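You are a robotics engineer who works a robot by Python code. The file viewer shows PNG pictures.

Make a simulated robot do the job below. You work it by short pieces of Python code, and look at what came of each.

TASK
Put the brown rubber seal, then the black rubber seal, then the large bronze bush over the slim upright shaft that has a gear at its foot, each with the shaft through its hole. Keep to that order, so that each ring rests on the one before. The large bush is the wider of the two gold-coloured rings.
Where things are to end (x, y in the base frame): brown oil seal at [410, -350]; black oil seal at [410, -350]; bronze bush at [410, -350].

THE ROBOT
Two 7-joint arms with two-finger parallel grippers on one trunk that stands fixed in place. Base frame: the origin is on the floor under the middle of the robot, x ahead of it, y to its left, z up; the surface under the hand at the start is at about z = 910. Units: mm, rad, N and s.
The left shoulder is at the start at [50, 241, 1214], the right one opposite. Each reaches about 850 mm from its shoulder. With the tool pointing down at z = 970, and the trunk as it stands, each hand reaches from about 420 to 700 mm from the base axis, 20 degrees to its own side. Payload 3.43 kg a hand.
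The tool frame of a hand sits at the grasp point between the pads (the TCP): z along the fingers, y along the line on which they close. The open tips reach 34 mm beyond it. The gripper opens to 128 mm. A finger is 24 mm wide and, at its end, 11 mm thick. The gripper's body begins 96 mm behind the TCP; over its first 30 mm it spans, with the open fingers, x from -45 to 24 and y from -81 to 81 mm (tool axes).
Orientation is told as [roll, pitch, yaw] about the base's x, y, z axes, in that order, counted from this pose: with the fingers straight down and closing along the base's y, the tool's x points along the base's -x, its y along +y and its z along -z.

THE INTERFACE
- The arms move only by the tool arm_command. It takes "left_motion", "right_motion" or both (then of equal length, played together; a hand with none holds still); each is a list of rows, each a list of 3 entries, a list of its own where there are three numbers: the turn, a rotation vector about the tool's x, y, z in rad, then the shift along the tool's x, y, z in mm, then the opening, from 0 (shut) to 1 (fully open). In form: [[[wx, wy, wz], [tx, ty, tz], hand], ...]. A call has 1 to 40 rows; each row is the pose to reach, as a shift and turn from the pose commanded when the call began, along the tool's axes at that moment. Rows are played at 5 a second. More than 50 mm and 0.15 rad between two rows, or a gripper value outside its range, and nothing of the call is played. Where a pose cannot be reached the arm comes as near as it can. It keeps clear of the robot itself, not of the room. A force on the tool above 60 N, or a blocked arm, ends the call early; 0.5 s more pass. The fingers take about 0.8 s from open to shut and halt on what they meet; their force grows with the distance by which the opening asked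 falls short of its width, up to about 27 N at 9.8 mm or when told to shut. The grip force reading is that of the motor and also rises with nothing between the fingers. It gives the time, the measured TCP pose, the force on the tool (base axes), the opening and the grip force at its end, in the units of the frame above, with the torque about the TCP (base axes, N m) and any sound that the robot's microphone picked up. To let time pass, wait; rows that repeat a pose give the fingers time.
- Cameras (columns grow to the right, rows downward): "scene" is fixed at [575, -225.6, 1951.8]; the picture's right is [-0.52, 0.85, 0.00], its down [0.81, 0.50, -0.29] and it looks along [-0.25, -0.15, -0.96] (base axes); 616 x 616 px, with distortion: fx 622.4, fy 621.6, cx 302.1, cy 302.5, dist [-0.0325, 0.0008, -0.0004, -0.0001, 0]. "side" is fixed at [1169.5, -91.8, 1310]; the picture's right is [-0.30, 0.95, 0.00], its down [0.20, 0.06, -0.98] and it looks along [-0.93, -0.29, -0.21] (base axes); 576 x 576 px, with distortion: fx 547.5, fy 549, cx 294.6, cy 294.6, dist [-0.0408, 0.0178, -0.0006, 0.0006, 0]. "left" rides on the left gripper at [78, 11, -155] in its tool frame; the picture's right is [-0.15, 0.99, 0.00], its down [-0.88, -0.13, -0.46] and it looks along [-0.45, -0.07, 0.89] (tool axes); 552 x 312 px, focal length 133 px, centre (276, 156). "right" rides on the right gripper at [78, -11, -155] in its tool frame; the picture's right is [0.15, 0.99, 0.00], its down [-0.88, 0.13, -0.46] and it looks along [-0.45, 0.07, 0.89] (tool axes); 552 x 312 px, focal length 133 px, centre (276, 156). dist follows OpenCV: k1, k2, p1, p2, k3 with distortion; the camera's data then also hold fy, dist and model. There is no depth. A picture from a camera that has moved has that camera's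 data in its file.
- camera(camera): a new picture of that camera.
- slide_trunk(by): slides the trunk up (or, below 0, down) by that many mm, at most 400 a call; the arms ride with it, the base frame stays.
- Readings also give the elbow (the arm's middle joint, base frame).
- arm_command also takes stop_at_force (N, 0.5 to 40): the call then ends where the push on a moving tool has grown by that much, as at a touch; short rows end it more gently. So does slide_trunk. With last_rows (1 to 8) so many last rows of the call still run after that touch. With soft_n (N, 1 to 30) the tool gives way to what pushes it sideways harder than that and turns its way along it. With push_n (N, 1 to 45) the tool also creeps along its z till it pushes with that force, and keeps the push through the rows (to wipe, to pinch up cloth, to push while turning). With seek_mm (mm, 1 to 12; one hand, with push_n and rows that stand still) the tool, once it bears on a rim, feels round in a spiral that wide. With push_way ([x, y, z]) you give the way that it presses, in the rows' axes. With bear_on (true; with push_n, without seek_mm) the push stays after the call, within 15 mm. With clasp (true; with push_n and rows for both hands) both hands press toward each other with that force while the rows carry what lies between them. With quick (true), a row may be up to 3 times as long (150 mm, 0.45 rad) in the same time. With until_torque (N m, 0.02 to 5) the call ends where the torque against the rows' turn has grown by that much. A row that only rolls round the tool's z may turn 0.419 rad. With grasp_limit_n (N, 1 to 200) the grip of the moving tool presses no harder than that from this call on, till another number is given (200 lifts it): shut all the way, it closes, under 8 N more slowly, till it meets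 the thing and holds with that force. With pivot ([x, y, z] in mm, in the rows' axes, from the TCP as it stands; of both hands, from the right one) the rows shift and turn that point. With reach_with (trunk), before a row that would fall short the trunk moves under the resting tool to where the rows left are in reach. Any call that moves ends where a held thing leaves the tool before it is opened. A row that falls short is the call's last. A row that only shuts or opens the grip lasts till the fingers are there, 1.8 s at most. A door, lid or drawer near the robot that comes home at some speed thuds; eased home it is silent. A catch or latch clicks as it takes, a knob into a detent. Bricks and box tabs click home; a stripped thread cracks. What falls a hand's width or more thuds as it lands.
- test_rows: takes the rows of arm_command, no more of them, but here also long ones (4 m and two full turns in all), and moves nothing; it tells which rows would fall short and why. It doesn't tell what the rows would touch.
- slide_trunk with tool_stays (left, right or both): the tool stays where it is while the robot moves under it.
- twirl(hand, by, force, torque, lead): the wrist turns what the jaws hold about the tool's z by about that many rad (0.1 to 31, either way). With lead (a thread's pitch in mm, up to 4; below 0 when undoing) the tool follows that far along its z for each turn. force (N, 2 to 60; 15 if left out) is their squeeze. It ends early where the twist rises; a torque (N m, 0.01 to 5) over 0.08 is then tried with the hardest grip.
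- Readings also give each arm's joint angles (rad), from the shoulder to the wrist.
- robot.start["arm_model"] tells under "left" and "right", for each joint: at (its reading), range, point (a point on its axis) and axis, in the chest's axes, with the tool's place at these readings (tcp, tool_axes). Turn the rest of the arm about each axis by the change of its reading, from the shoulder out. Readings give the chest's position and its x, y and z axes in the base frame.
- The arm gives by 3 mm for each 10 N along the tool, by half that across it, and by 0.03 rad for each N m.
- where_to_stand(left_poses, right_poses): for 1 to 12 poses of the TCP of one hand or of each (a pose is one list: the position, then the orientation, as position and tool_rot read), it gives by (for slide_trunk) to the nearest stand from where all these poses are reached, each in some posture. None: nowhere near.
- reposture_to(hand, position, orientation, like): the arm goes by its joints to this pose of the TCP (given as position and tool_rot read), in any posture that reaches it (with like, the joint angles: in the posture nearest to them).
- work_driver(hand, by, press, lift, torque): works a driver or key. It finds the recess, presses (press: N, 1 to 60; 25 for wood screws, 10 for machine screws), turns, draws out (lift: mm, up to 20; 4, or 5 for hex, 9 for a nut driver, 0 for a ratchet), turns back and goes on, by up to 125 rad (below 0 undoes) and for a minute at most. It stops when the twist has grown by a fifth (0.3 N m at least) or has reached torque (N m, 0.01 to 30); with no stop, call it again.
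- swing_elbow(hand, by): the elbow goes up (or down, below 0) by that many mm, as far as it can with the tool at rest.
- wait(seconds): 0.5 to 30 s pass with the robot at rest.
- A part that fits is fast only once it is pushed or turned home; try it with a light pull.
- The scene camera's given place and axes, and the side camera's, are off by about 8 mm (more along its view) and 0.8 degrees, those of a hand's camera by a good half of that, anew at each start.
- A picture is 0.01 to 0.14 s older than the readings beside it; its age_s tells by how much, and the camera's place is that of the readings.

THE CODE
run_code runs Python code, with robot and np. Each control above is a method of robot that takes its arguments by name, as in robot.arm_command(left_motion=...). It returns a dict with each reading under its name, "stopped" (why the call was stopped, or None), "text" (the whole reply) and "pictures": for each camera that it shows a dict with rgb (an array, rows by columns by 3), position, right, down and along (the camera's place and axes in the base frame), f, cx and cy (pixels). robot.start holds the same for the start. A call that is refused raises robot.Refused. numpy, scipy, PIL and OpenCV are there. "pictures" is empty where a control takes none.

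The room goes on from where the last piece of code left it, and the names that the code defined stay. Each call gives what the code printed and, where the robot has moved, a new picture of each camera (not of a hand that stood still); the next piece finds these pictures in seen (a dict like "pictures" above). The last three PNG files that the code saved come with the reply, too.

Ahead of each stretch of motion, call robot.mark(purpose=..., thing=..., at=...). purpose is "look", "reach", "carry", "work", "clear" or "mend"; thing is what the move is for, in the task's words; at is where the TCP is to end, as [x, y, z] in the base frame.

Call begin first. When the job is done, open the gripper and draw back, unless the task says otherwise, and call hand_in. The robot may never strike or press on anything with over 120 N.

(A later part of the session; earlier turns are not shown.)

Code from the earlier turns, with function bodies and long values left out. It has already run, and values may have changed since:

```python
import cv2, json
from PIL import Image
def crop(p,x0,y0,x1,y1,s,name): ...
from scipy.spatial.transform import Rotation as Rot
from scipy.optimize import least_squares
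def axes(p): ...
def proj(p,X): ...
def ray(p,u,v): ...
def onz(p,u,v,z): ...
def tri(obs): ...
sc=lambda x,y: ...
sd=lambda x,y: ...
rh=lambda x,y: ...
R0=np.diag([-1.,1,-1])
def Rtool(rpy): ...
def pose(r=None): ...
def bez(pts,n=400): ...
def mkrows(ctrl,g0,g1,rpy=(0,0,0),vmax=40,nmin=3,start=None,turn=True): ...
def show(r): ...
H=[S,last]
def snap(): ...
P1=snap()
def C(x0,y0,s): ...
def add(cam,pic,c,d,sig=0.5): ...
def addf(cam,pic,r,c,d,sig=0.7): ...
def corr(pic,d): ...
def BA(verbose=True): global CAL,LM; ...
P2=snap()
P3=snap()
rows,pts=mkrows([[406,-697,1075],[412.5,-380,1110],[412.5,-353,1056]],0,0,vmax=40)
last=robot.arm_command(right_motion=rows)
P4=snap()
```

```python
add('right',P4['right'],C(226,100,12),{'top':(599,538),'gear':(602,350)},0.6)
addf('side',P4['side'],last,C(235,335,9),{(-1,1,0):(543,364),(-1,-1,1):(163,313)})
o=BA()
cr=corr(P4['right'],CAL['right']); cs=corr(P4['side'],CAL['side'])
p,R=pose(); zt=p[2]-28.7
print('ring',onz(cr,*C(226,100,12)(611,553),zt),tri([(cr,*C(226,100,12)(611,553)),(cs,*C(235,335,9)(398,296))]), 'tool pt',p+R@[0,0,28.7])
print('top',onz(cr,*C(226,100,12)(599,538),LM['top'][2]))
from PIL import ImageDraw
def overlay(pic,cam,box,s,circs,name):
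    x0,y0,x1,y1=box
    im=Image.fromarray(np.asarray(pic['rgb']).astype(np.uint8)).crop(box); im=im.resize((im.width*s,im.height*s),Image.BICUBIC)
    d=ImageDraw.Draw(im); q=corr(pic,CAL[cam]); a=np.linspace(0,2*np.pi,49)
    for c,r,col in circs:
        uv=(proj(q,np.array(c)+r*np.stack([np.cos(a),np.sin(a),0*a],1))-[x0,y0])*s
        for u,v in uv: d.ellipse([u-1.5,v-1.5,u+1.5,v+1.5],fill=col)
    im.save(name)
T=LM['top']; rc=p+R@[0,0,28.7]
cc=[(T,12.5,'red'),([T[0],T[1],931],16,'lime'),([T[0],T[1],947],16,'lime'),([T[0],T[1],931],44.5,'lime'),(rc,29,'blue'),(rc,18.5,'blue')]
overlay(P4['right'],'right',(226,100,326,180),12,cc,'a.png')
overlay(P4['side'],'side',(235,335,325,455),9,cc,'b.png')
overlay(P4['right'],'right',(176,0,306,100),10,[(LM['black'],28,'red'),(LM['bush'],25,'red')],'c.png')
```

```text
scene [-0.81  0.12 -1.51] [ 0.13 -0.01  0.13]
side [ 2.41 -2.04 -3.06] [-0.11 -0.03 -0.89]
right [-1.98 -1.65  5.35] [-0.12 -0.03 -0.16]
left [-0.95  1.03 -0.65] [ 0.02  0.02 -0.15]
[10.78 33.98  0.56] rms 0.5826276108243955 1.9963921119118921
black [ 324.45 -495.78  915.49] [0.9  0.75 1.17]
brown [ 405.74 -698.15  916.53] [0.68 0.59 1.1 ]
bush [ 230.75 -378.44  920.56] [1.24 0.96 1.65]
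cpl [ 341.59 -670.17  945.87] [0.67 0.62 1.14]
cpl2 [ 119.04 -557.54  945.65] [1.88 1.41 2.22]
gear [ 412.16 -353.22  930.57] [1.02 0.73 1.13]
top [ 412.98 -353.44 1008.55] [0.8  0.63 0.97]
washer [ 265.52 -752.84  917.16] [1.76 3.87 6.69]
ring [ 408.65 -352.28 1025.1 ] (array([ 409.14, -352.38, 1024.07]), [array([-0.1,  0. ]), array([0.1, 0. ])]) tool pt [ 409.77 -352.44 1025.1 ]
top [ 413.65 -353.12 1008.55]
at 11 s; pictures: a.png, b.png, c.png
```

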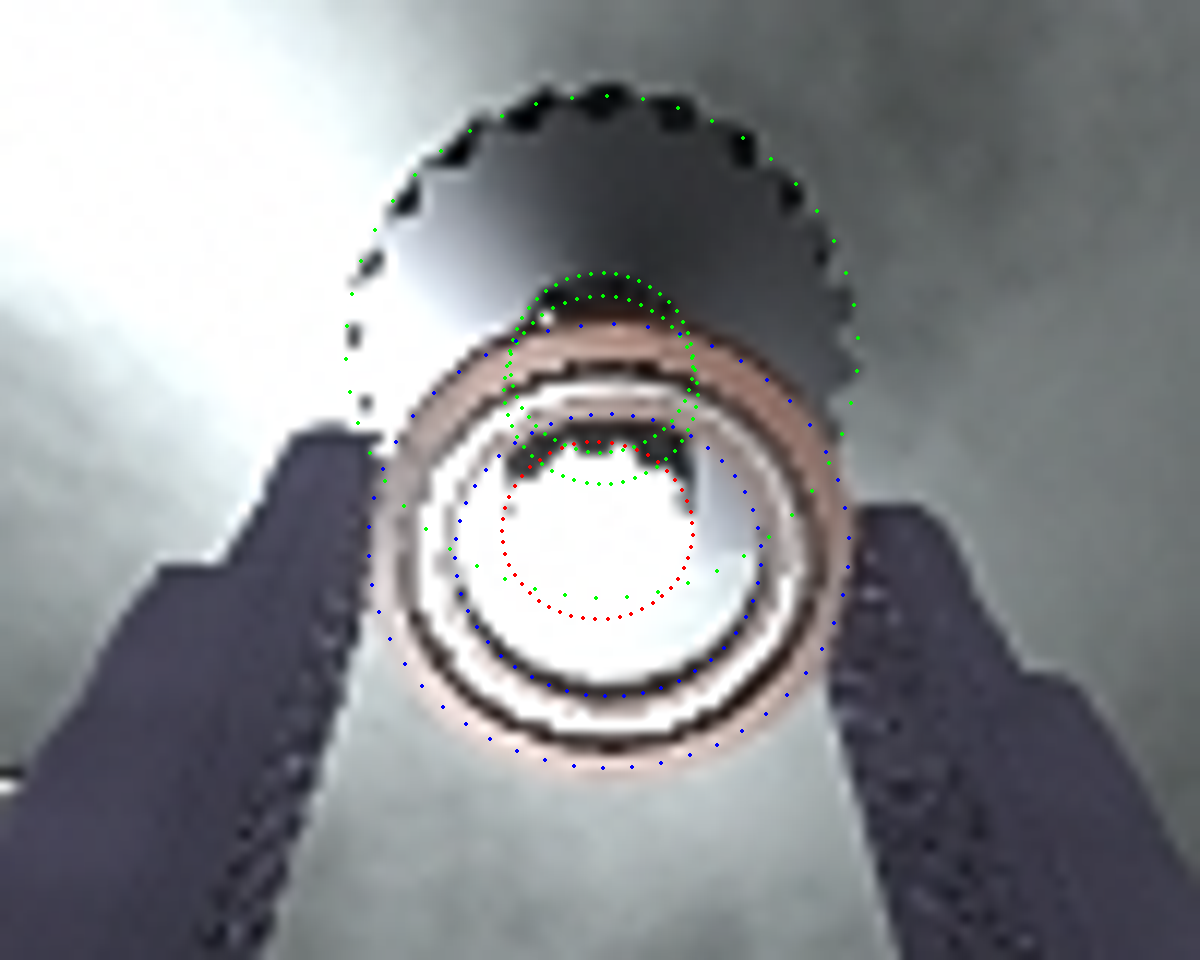

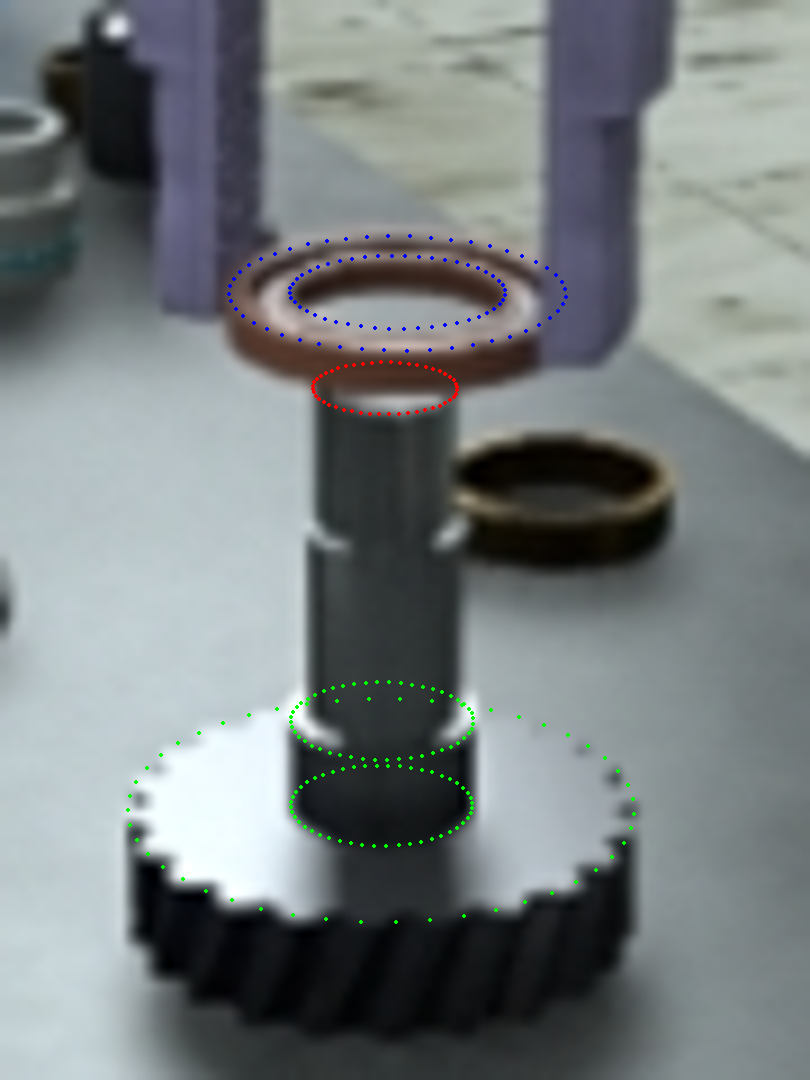

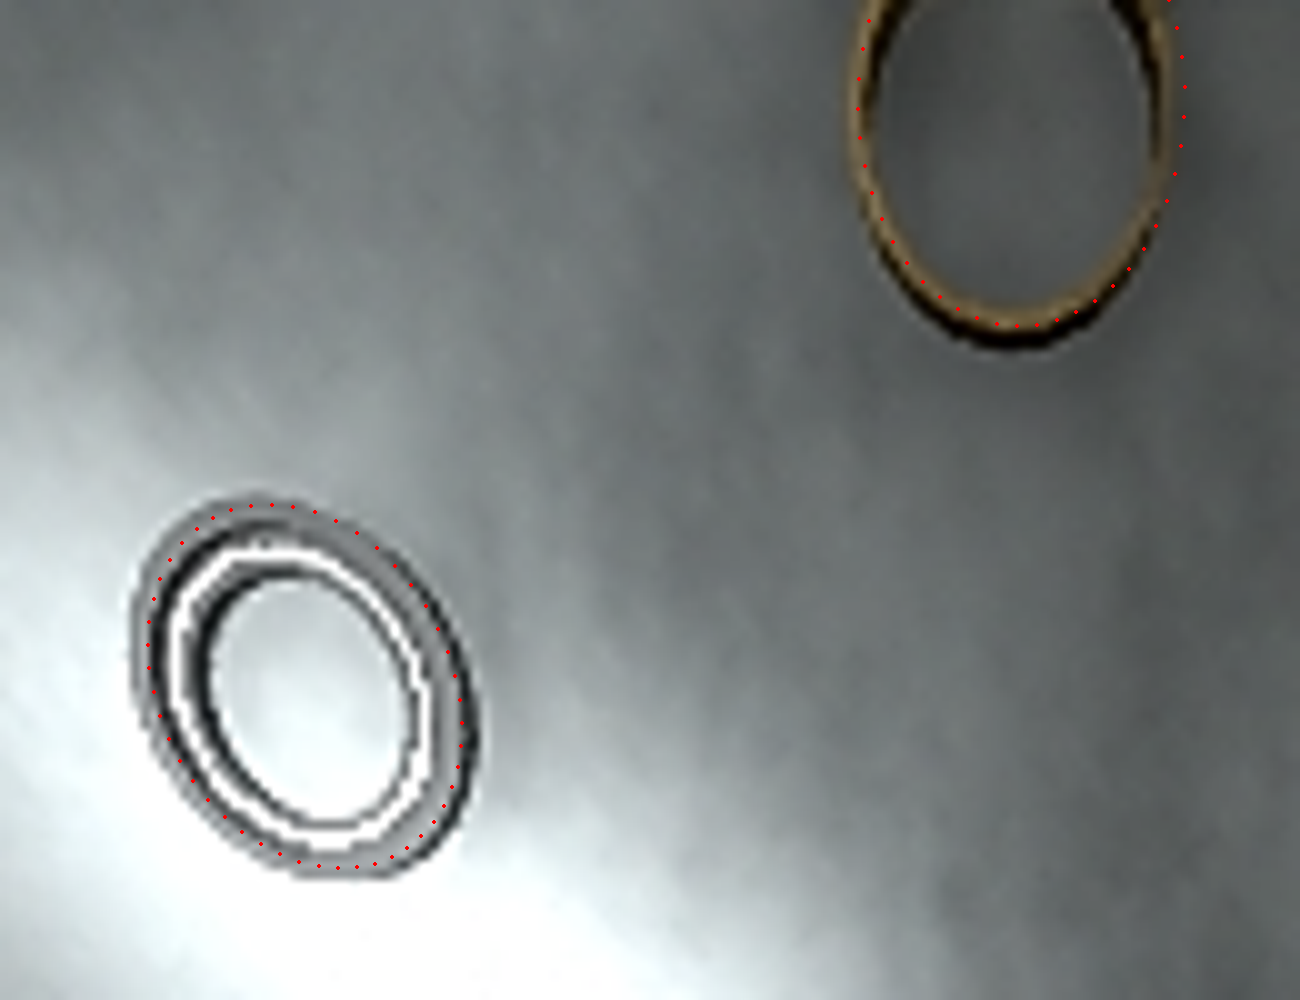

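```python
def go(ctrl,g0,g1,vmax=40,nmin=3,**kw):
    global last
    rows,pts=mkrows(ctrl,g0,g1,vmax=vmax,nmin=nmin,start=(pose()[0],R0),turn=False)
    last=robot.arm_command(right_motion=rows,**kw); show(last); H.append(last)
    if 'sound' in last['text']: print(last['text'])
AX=np.array([413.0,-353.3])
go([[412.6,-353.2,1051],[412.6,-353.2,1048],[412.6,-353.2,1040],[412.6,-353.2,990]],0,0,vmax=14)
def shaftview(dz,ro,ri,extra=[]):
    Q=snap(); p,R=pose(); rc=p+R@[0,0,dz]
    cc=[([*AX,1008.5],12.5,'red'),([*AX,931],44.5,'lime'),(rc,ro,'blue'),(rc,ri,'blue')]+extra
    overlay(Q['right'],'right',(226,100,326,190),12,cc,'a.png')
    overlay(Q['side'],'side',(235,345,325,455),10,cc,'b.png'); return Q
P5=shaftview(28.7,29,18.5)
```

```text
{'stopped': None, 't': 12.8, 'right_position': [413.7, -353.6, 997.1], 'right_tool_rot': [-0.005, -0.004, 0.0], 'right_wrist_force': [-5.7, -1.2, 13.9], 'right_moment': [-0.05, 0.01, -0.06], 'right_finger_gap': 56.6, 'right_grasp_force': 15.3, 'right_joint angles': [-0.571, 2.302, 0.274, 1.925, 2.059, -1.019, 0.529], 'right_elbow': [179.9, -467.0, 1378.5], "right joints allow a turn about the tool's z of": [2.618, -3.665], 'chest position': [-1.0, 1.1, 1214.7]}
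at 13 s; pictures: scene, right, side, a.png, b.png
```

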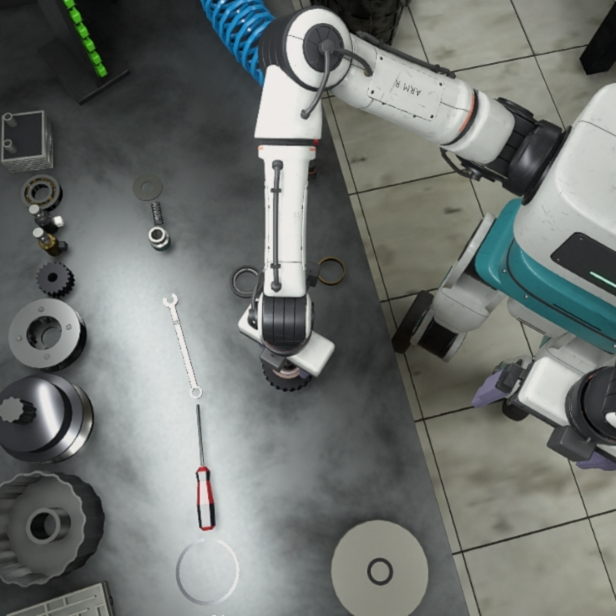

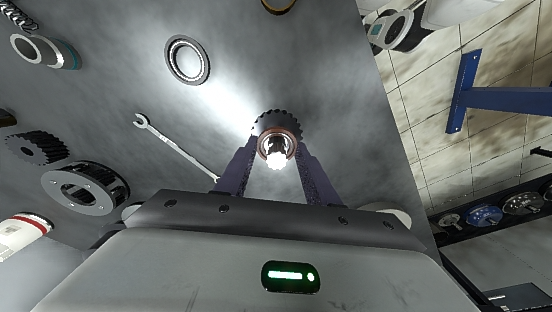

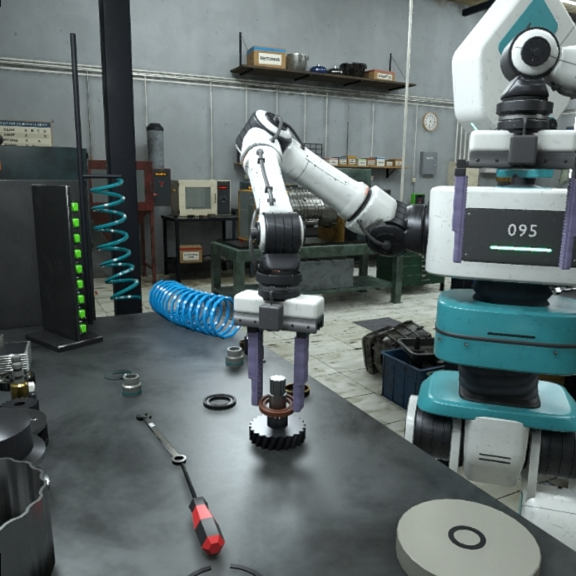

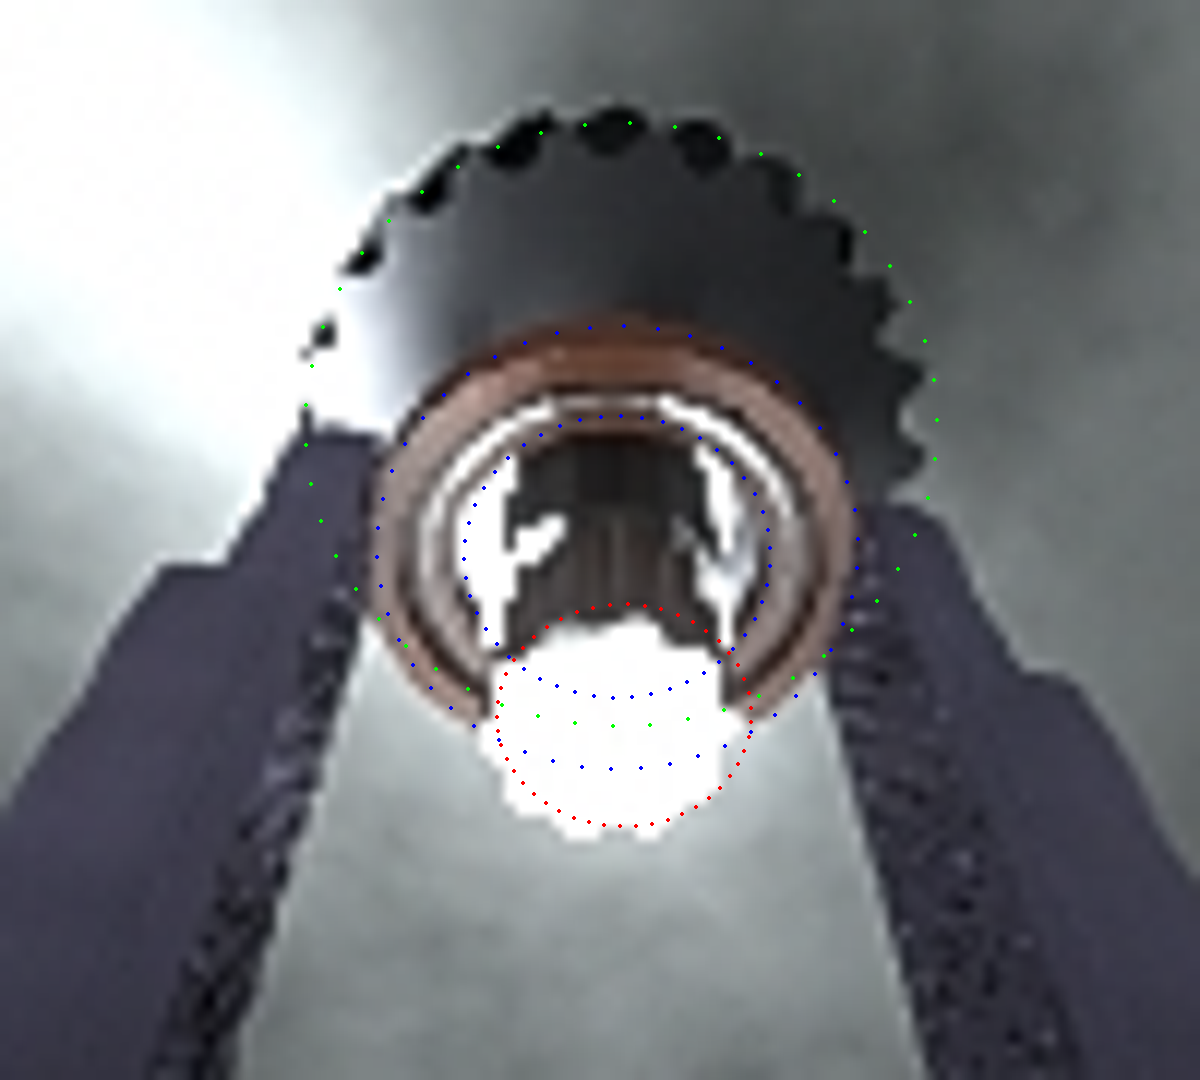

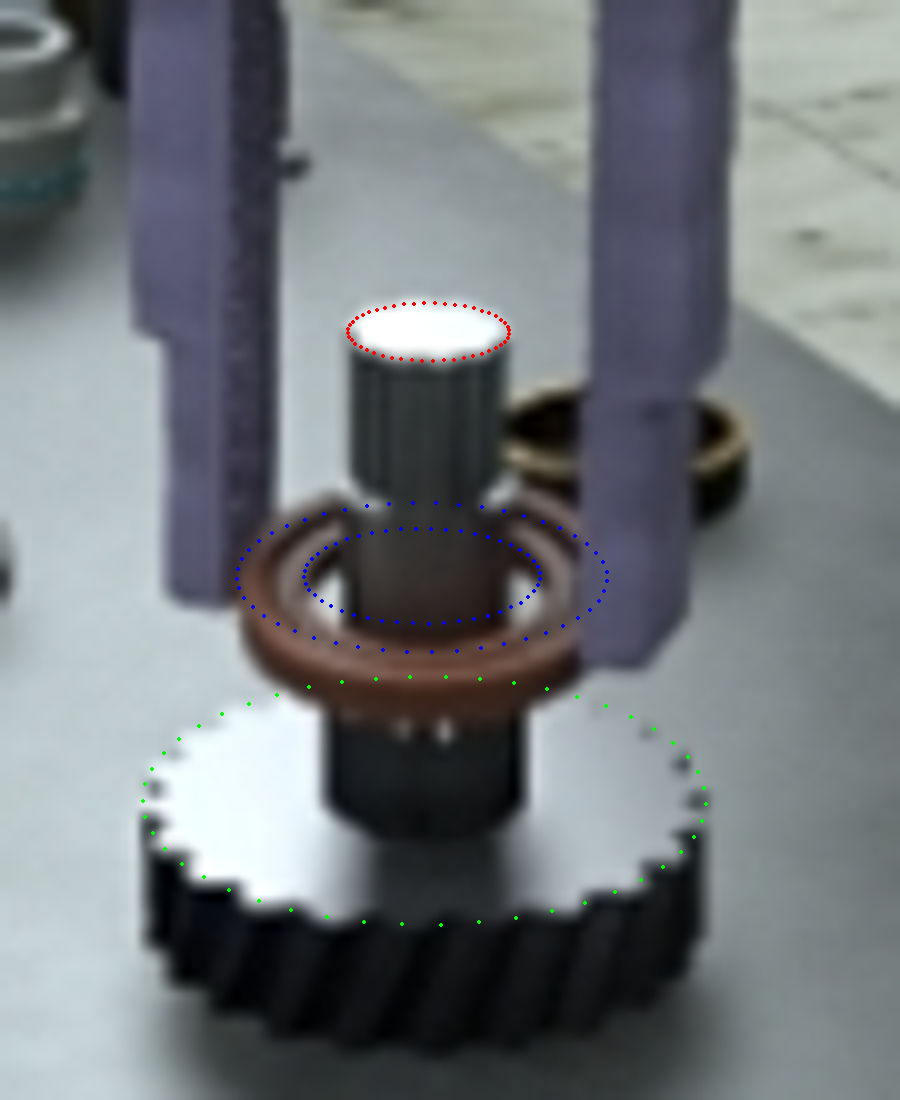

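```python
print(last['text'])
r=robot.camera(camera='right'); print(r['text'])
def avg(cam,n=6):
    ps=[robot.camera(camera=cam)['pictures'][cam] for i in range(n)]
    q=dict(ps[-1]); q['rgb']=np.mean([np.asarray(p['rgb'],float) for p in ps],0); return q
qa=avg('right'); qs=avg('side'); qc=avg('scene')
def gam(q,g=0.55):
    q=dict(q); q['rgb']=255*(np.asarray(q['rgb'],float)/255)**g; return q
crop(gam(qa),246,118,306,178,18,'a.png')
crop(gam(qs),245,368,315,440,15,'b.png')
crop(gam(qc),255,345,325,400,15,'c.png')
```

```text
t: 12.8
left_position: [370.6, -31.2, 1234.2]
left_tool_rot: [-0.002, -0.003, 0.003]
left_wrist_force: [0.3, -0.1, -0.5]
left_moment: [-0.04, 0.04, 0.03]
left_finger_gap: 128.6
left_grasp_force: 0.1
left_joint angles: [2.129, 0.093, -1.422, 1.398, -1.038, 1.834, -1.719]
left_elbow: [310.7, 249.7, 1378.1]
right_position: [413.7, -353.6, 997.1]
right_tool_rot: [-0.005, -0.004, 0.0]
right_wrist_force: [-5.7, -1.2, 13.9]
right_moment: [-0.05, 0.01, -0.06]
right_finger_gap: 56.6
right_grasp_force: 15.3
right_joint angles: [-0.571, 2.302, 0.274, 1.925, 2.059, -1.019, 0.529]
right_elbow: [179.9, -467.0, 1378.5]
right joints allow a turn about the tool's z of: [2.618, -3.665]
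trunk travel left (down, up): [-385.0, 16.0]
chest position: [-1.0, 1.1, 1214.7]
chest axes: [[1.0, 0.0, 0.0017], [0.0, 1.0, -0.0006], [-0.0017, 0.0006, 1.0]]
taken
at 13 s; pictures: a.png, b.png, c.png
```

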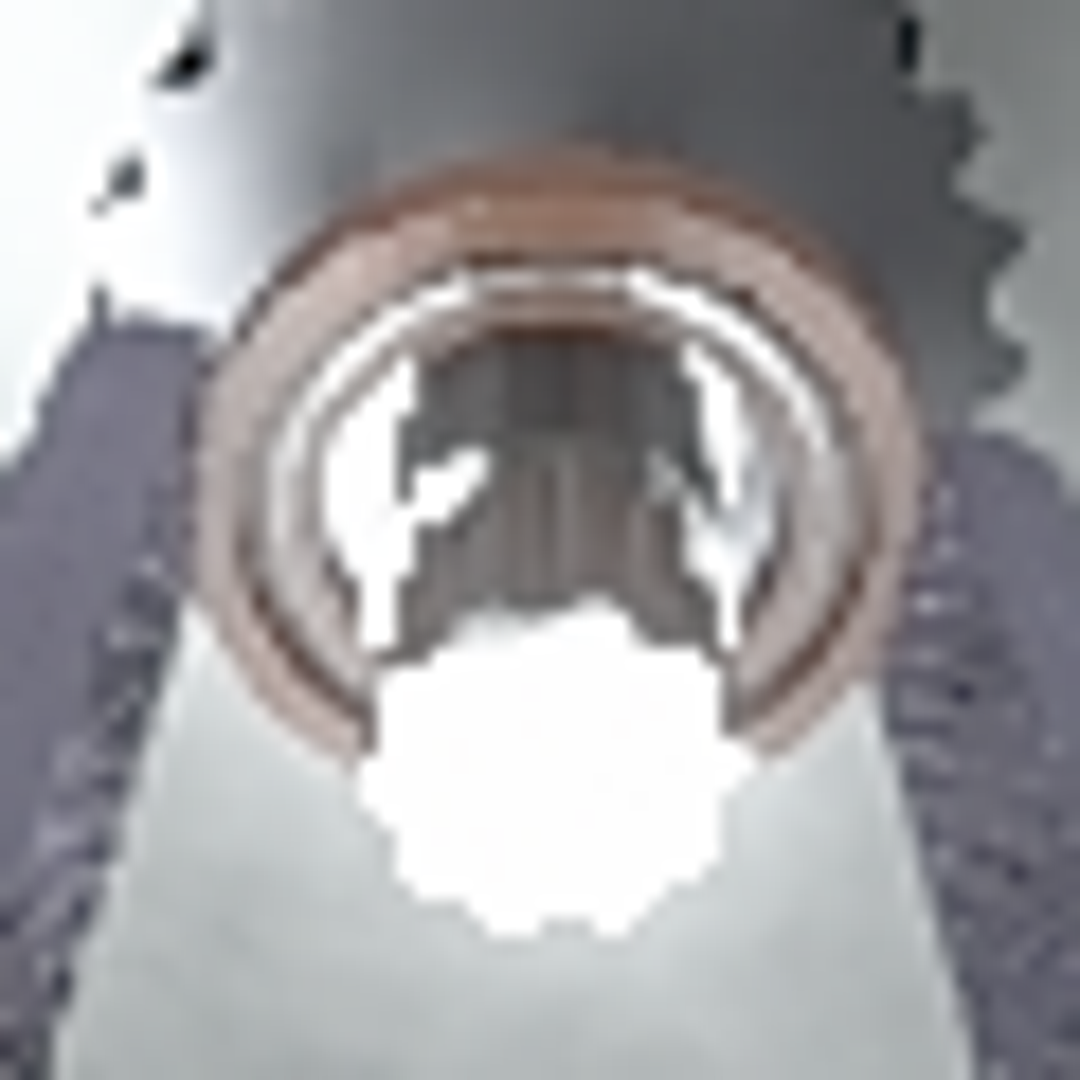

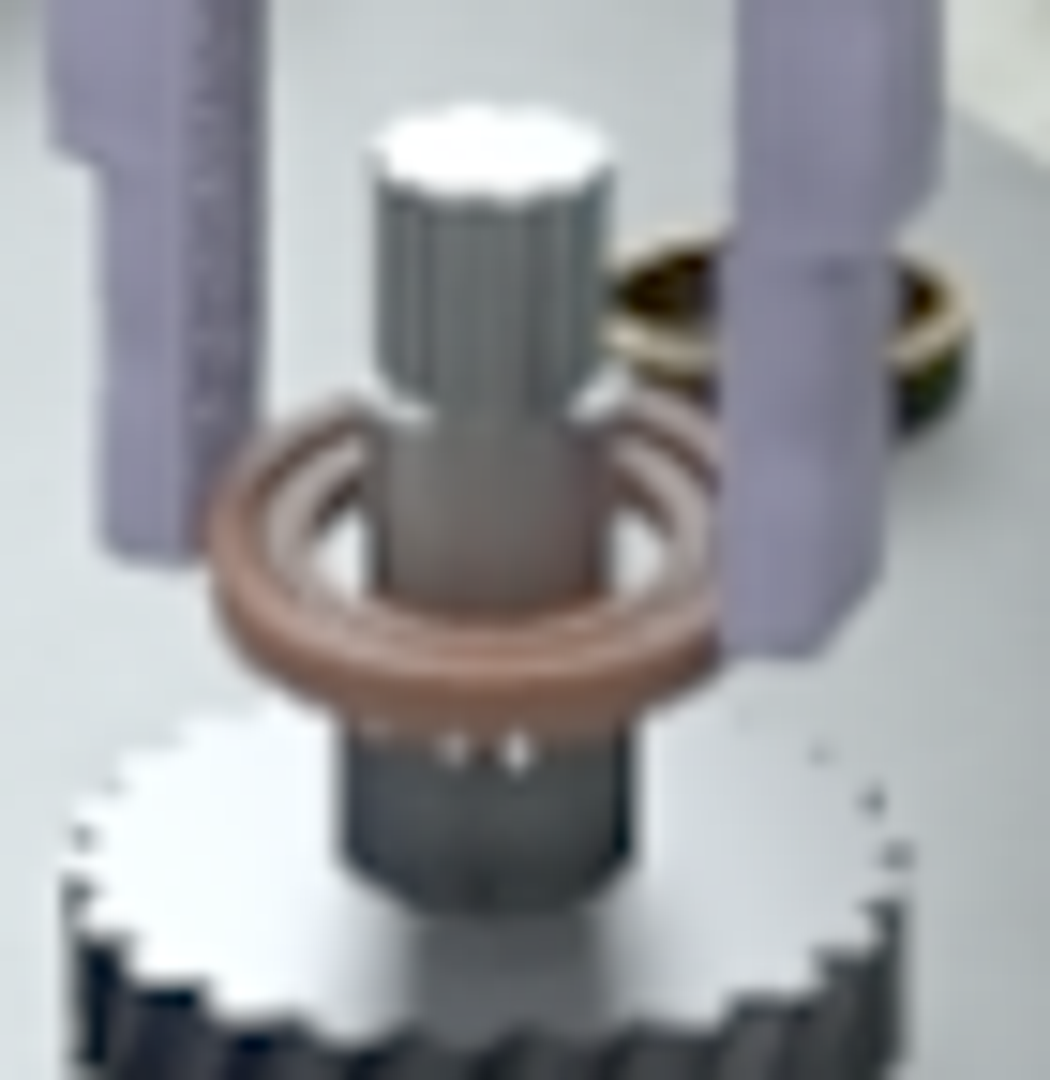

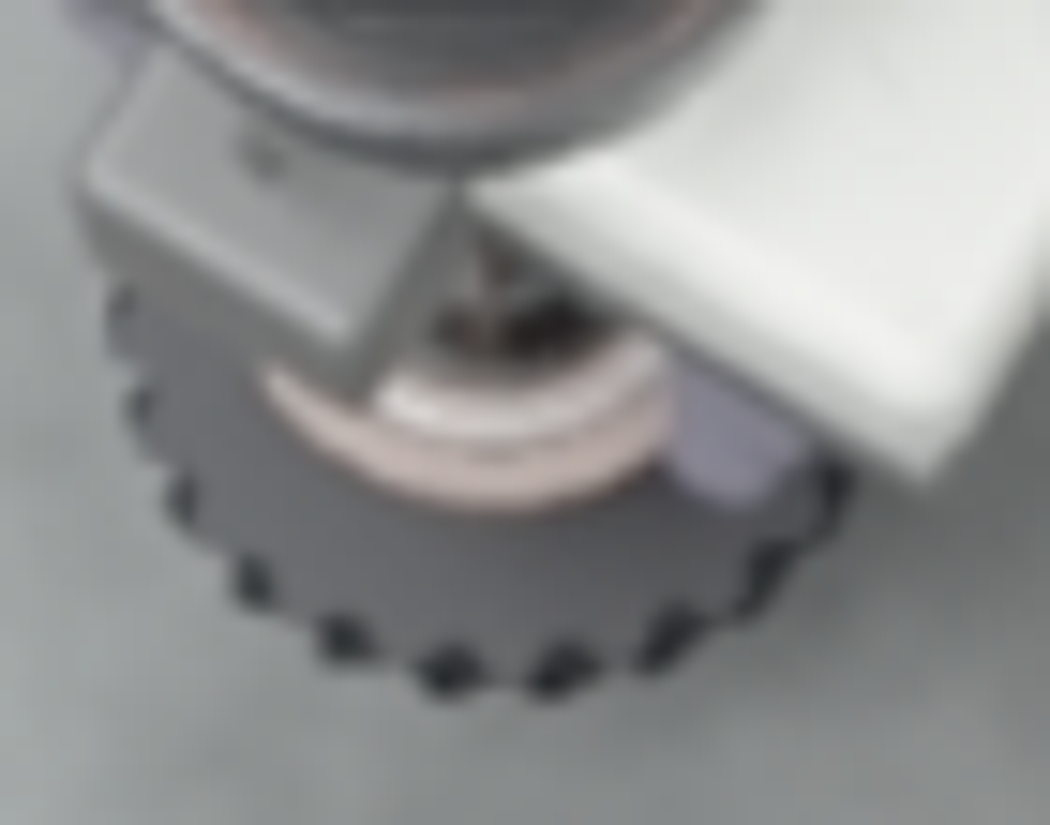

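```python
print(qa['position'],P5['right']['position'],P4['right']['position'])
def ov2(pic,cam,box,s,circs,name):
    x0,y0,x1,y1=box
    im=Image.fromarray(np.asarray(pic['rgb']).astype(np.uint8)).crop(box); im=im.resize((im.width*s,im.height*s),Image.BICUBIC)
    d=ImageDraw.Draw(im); q=corr(pic,CAL[cam]); a=np.linspace(0,2*np.pi,73)
    for c,r,col,Rr in circs:
        uv=(proj(q,np.array(c)+r*np.stack([np.cos(a),np.sin(a),0*a],1)@Rr.T)-[x0,y0])*s
        for u,v in uv: d.ellipse([u-1.5,v-1.5,u+1.5,v+1.5],fill=col)
    im.save(name)
cr=corr(qa,CAL['right']); cs=corr(qs,CAL['side'])
ch=C(246,118,18); c2=C(245,368,15)
E=[(cr,29,[ch(*v) for v in[(198,490),(560,190),(922,490),(260,690),(850,690),(300,278),(820,290)]]),(cr,18.5,[ch(*v) for v in[(322,500),(560,322),(785,500),(360,610),(765,600)]]),
   (cs,29,[c2(*v) for v in[(207,530),(490,672),(300,635),(680,635),(320,405),(690,405)]]),(cs,18.5,[c2(*v) for v in[(305,535),(672,535),(490,612)]])]
a=np.linspace(0,2*np.pi,721);U=np.stack([np.cos(a),np.sin(a),0*a],1)
def res(x):
    Rr=Rot.from_rotvec([x[3],x[4],0]).as_matrix();r=[]
    for q,rad,pts in E:
        uv=proj(q,x[:3]+rad*U@Rr.T)
        for v in pts:
            r.append(cv2.pointPolygonTest((uv*10).astype(np.float32),(v[0]*10,v[1]*10),True)/10)
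    return np.array(r)
o=least_squares(res,[413,-353,968,0.01,.15],diff_step=None,jac=lambda x:np.stack([(res(x+d)-res(x-d))/(2*d.sum()) for d in np.diag([.1,.1,.1,.005,.005])],1)); print(o.x,np.degrees(o.x[3:]),o.fun)
Rr=Rot.from_rotvec([o.x[3],o.x[4],0]).as_matrix();I=np.eye(3)
cc=[(o.x[:3],29,'blue',Rr),(o.x[:3],18.5,'blue',Rr),(o.x[:3]-7*Rr[:,2],18.5,'cyan',Rr),([*AX,1008.5],12.5,'red',I),([*AX,983],13.5,'red',I),([*AX,965],13.5,'yellow',I),([*AX,947],16,'lime',I)]
ov2(gam(qa),'right',(246,118,306,178),18,cc,'a.png'); ov2(gam(qs),'side',(245,368,315,440),15,cc,'b.png')
crop(gam(P1['right']),415,135,552,220,10,'c.png')
```

```text
[ 336.1 -364.4 1151.4] [ 336.1 -364.4 1151.4] [ 333.4 -361.7 1209. ]
[ 414.17 -353.98  968.76   -0.04    0.15] [-2.42  8.87] [-0.14 -0.16  0.08 -0.71 -0.36 -0.52  0.35 -0.6   0.07  0.38 -0.01  0.13
  0.32 -0.03  0.14 -0.66  0.47 -0.81 -0.01 -1.16  0.12]
at 13 s; pictures: a.png, b.png, c.png
```

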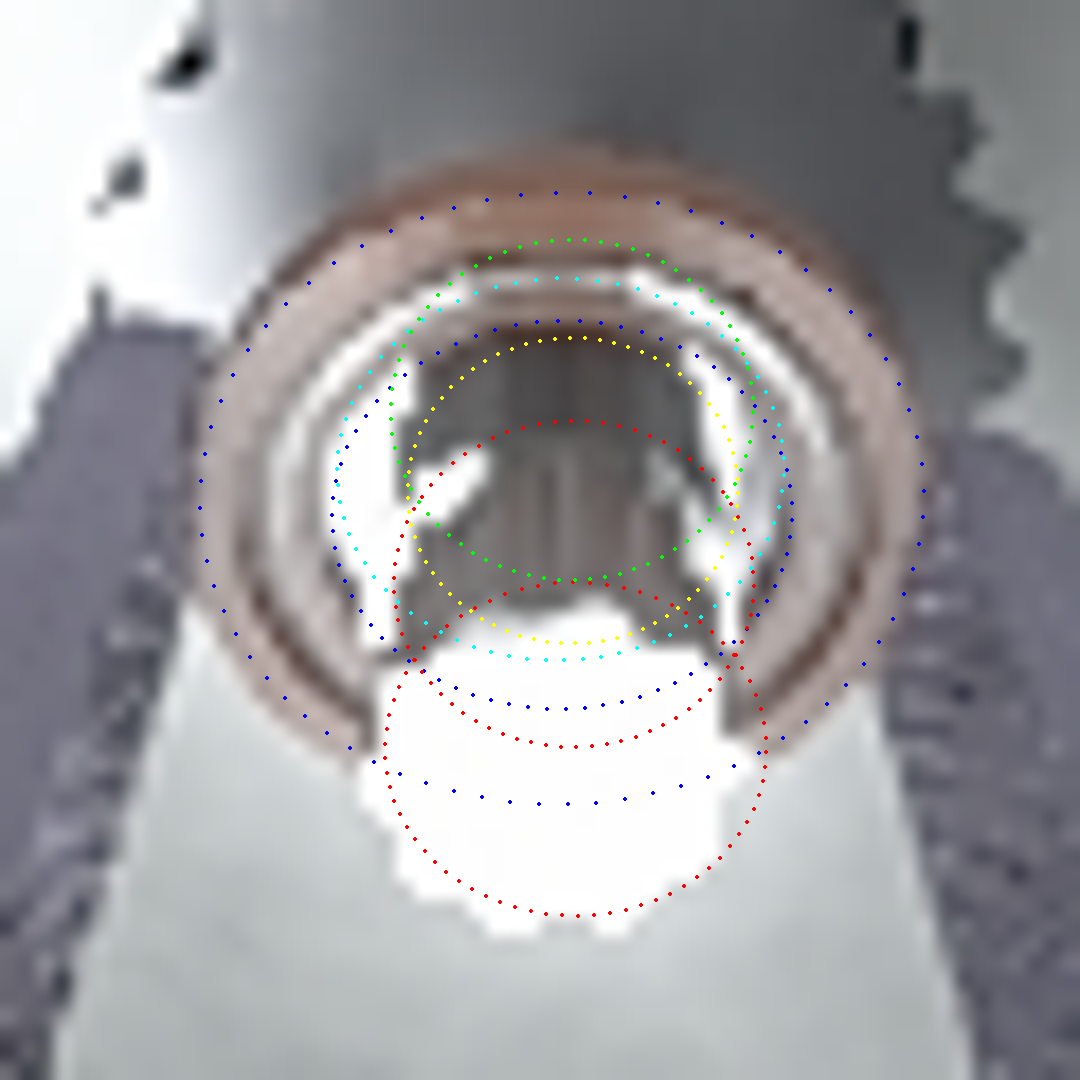

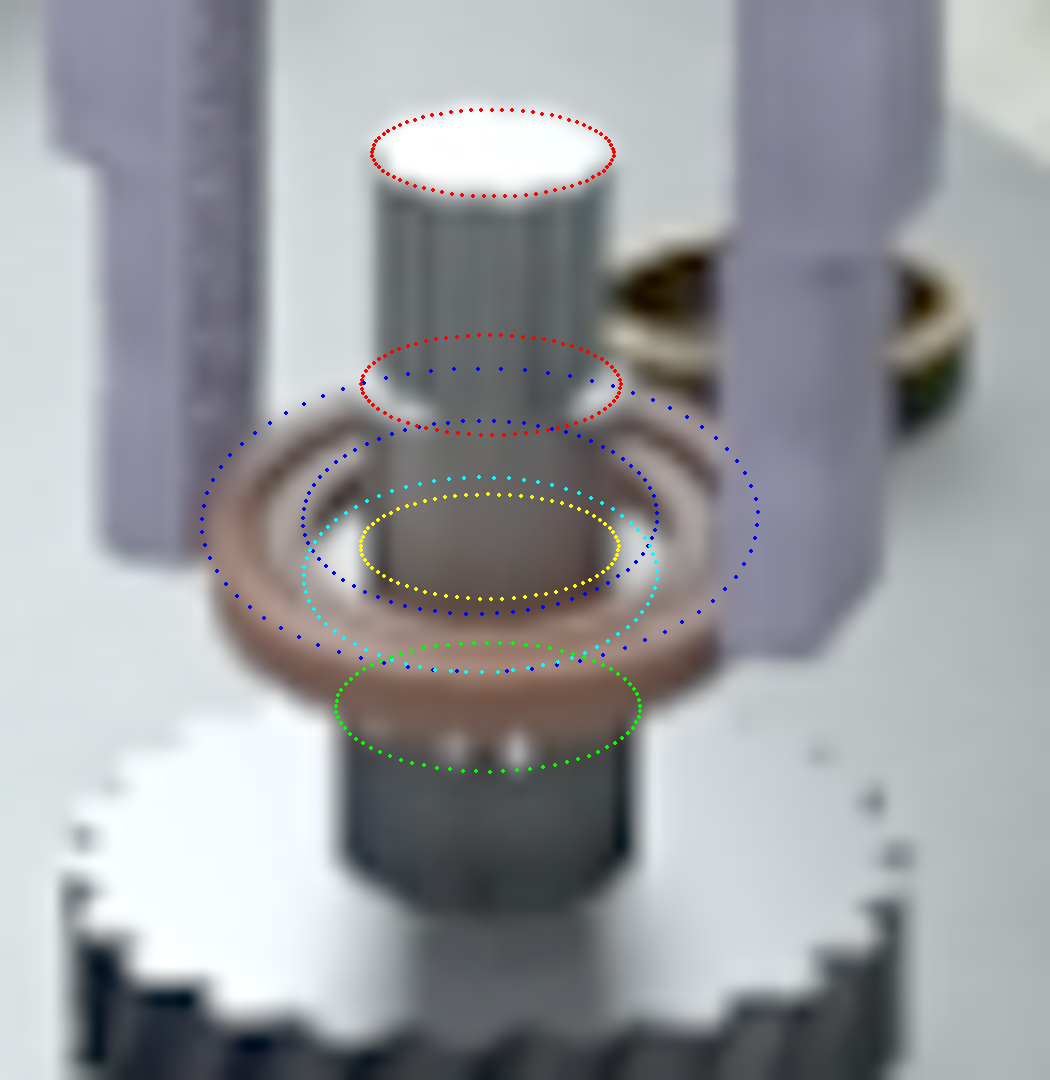

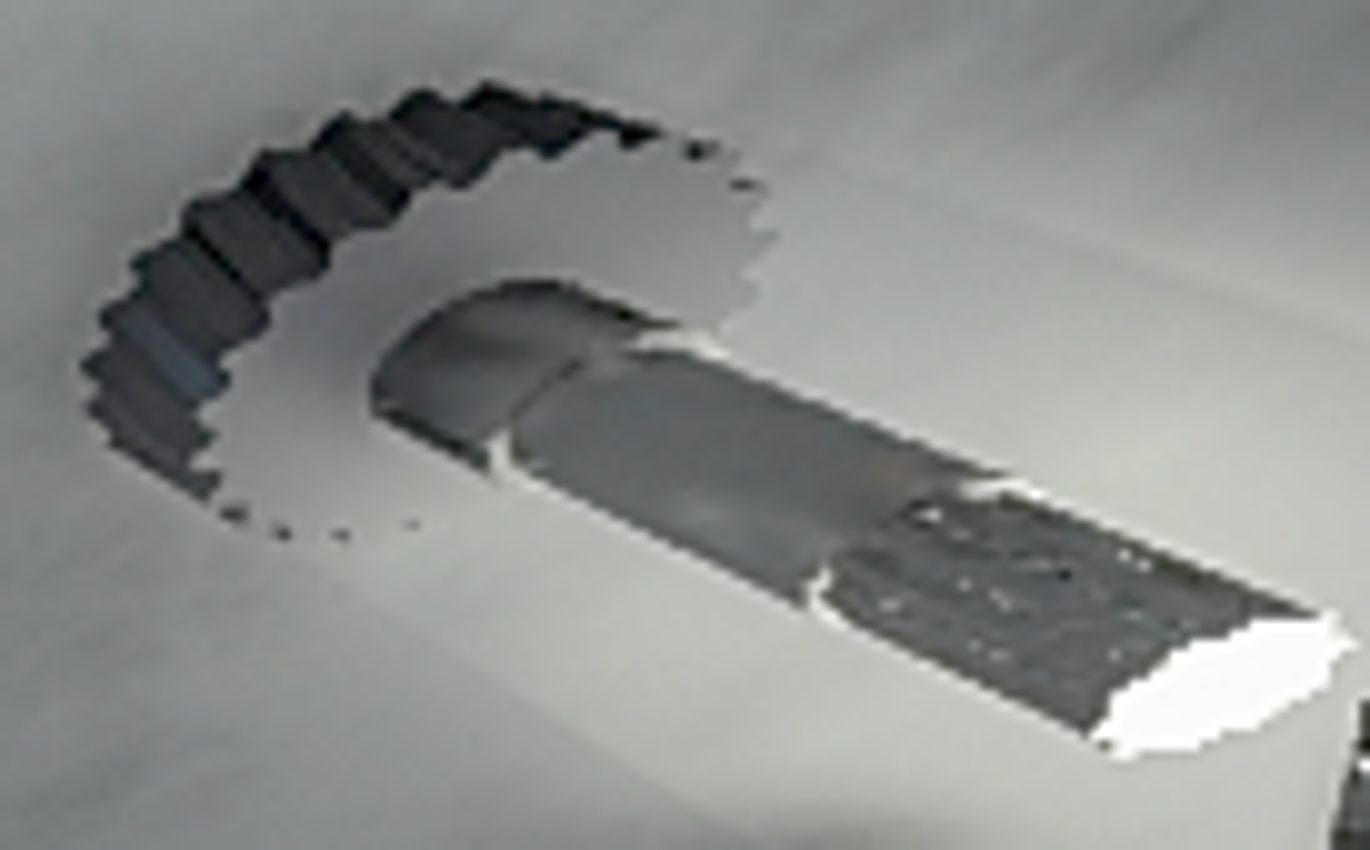

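```python
robot.mark(purpose='mend',thing='brown rubber seal',at=[411.5,-353.5,997])
def rel(ds,g=0,**kw):
    global last
    rows=[[[0,0,0],(R0.T@np.array(d,float)).tolist(),g] for d in ds]
    last=robot.arm_command(right_motion=rows,**kw); show(last); H.append(last)
    if 'sound' in last['text']: print(last['text'])
rel([[-0.6,-.1,3.5],[-1.2,-.3,7],[-1.2,-.3,7],[-1.2,-.3,7]])
P6=shaftview(28.7,29,18.5)
```

```text
{'stopped': None, 't': 13.7, 'right_position': [413.6, -353.9, 996.9], 'right_tool_rot': [-0.001, -0.005, 0.001], 'right_wrist_force': [-0.8, 1.9, -2.1], 'right_mean force': [-1.02, 1.76, -1.97], 'right_moment': [0.04, -0.11, -0.03], 'right_finger_gap': 56.4, 'right_grasp_force': 15.4, 'right_joint angles': [-0.564, 2.295, 0.271, 1.93, 2.059, -1.019, 0.527], 'right_elbow': [179.1, -470.4, 1380.3], "right joints allow a turn about the tool's z of": [2.618, -3.665], 'chest position': [0.7, 0.2, 1213.5]}
at 14 s; pictures: scene, side, a.png, b.png
```

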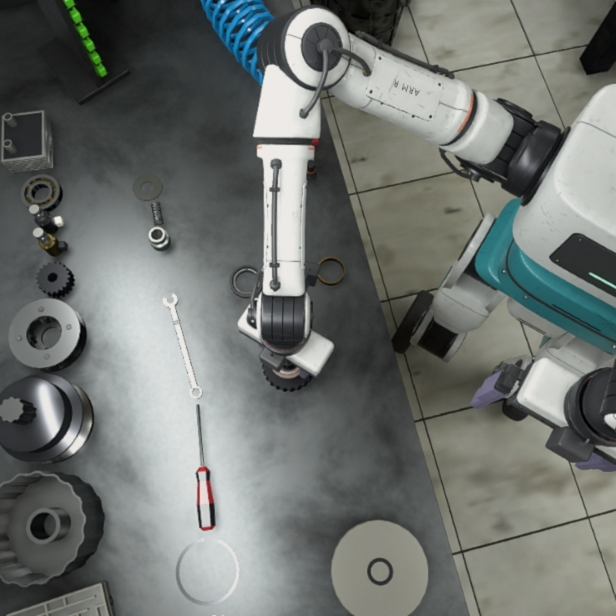

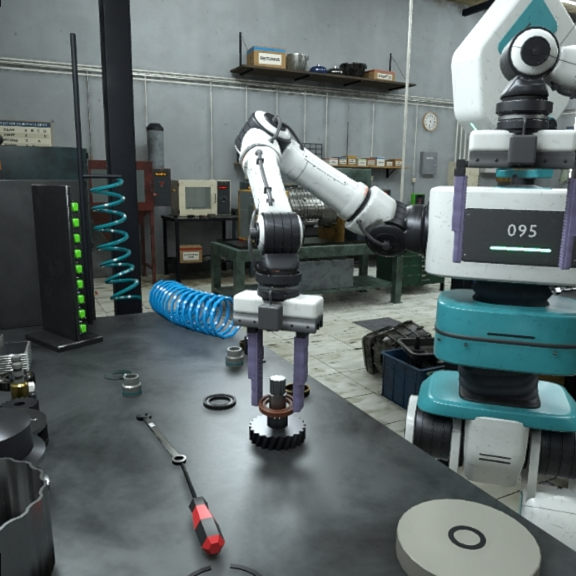

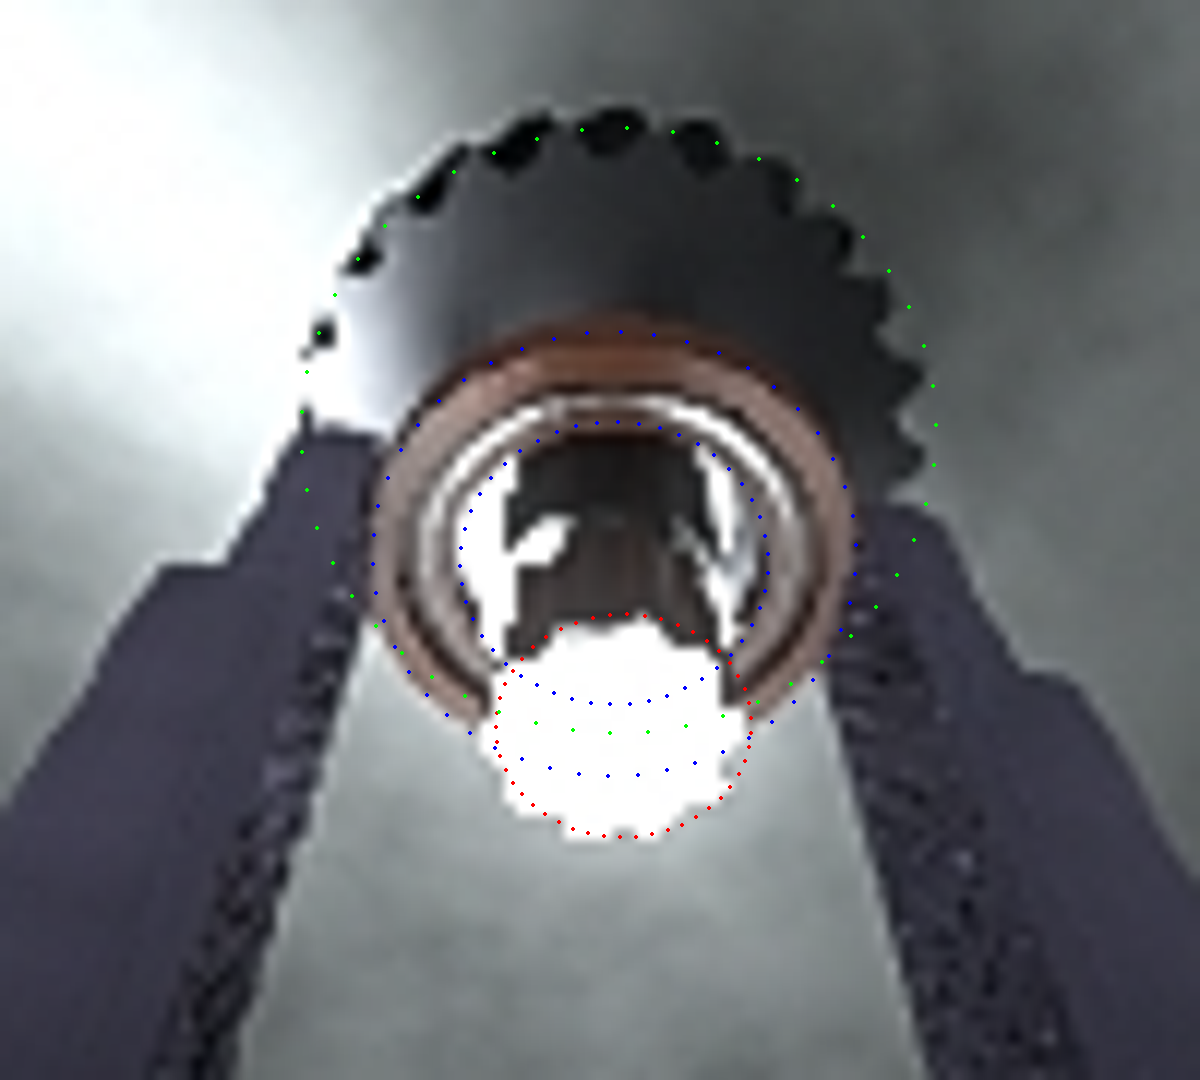

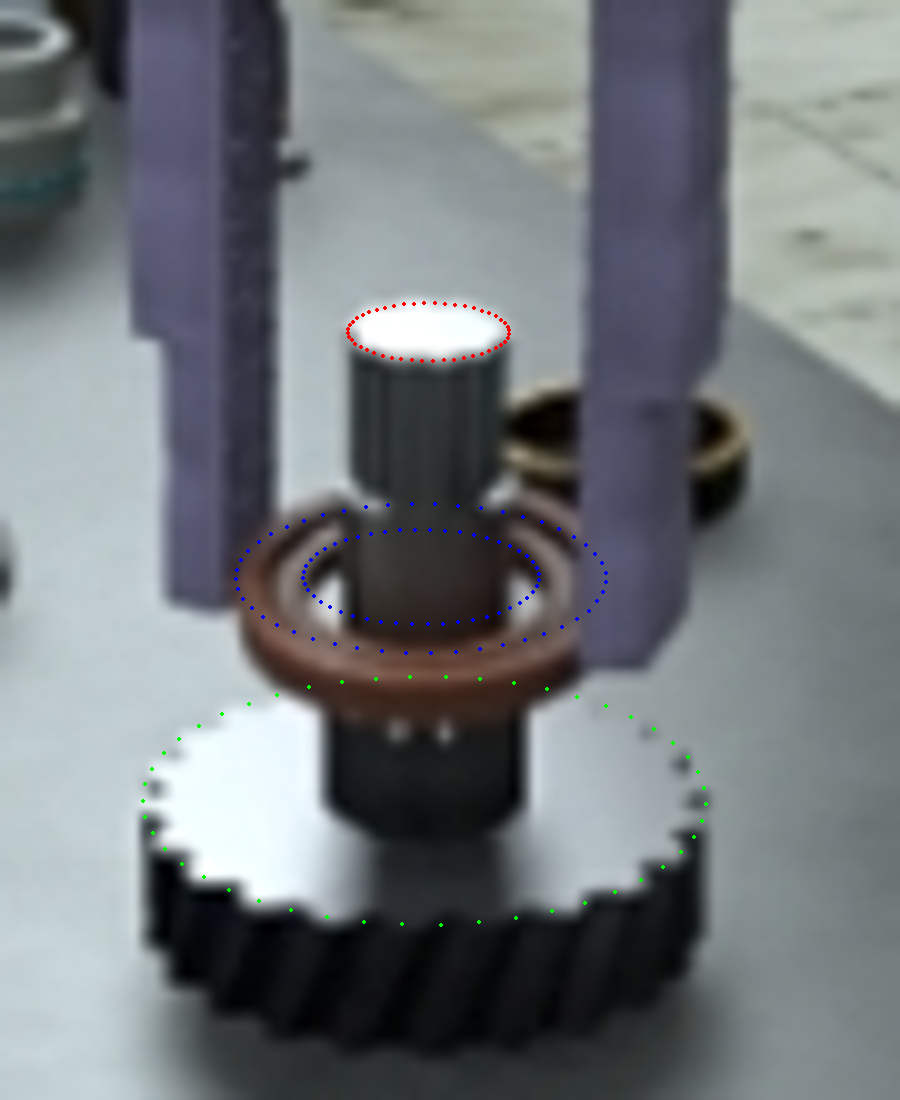

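```python
robot.mark(purpose='mend',thing='brown rubber seal',at=[408.5,-353.5,997])
rows=[[[0,-0.15*e,0],[0.3*e,0.3*e,0],0] for e in(0.15,0.5,0.85,1,1,1)]
last=robot.arm_command(right_motion=rows,pivot=[0,0,32]); show(last); H.append(last)
P7=shaftview(28.7,29,18.5)
```

```text
{'stopped': None, 't': 15.0, 'right_position': [408.1, -354.4, 997.7], 'right_tool_rot': [-0.004, -0.143, 0.002], 'right_wrist_force': [-0.1, 1.0, -0.3], 'right_mean force': [-0.23, 0.89, 0.06], 'right_moment': [0.02, 0.02, 0.02], 'right_finger_gap': 56.4, 'right_grasp_force': 15.2, 'right_joint angles': [-0.431, 2.262, 0.154, 2.075, 1.908, -0.876, 0.642], 'right_elbow': [150.5, -477.2, 1385.2], "right joints allow a turn about the tool's z of": [2.618, -3.665], 'chest position': [0.8, 0.2, 1213.6]}
at 15 s; pictures: scene, right, side, a.png, b.png
```

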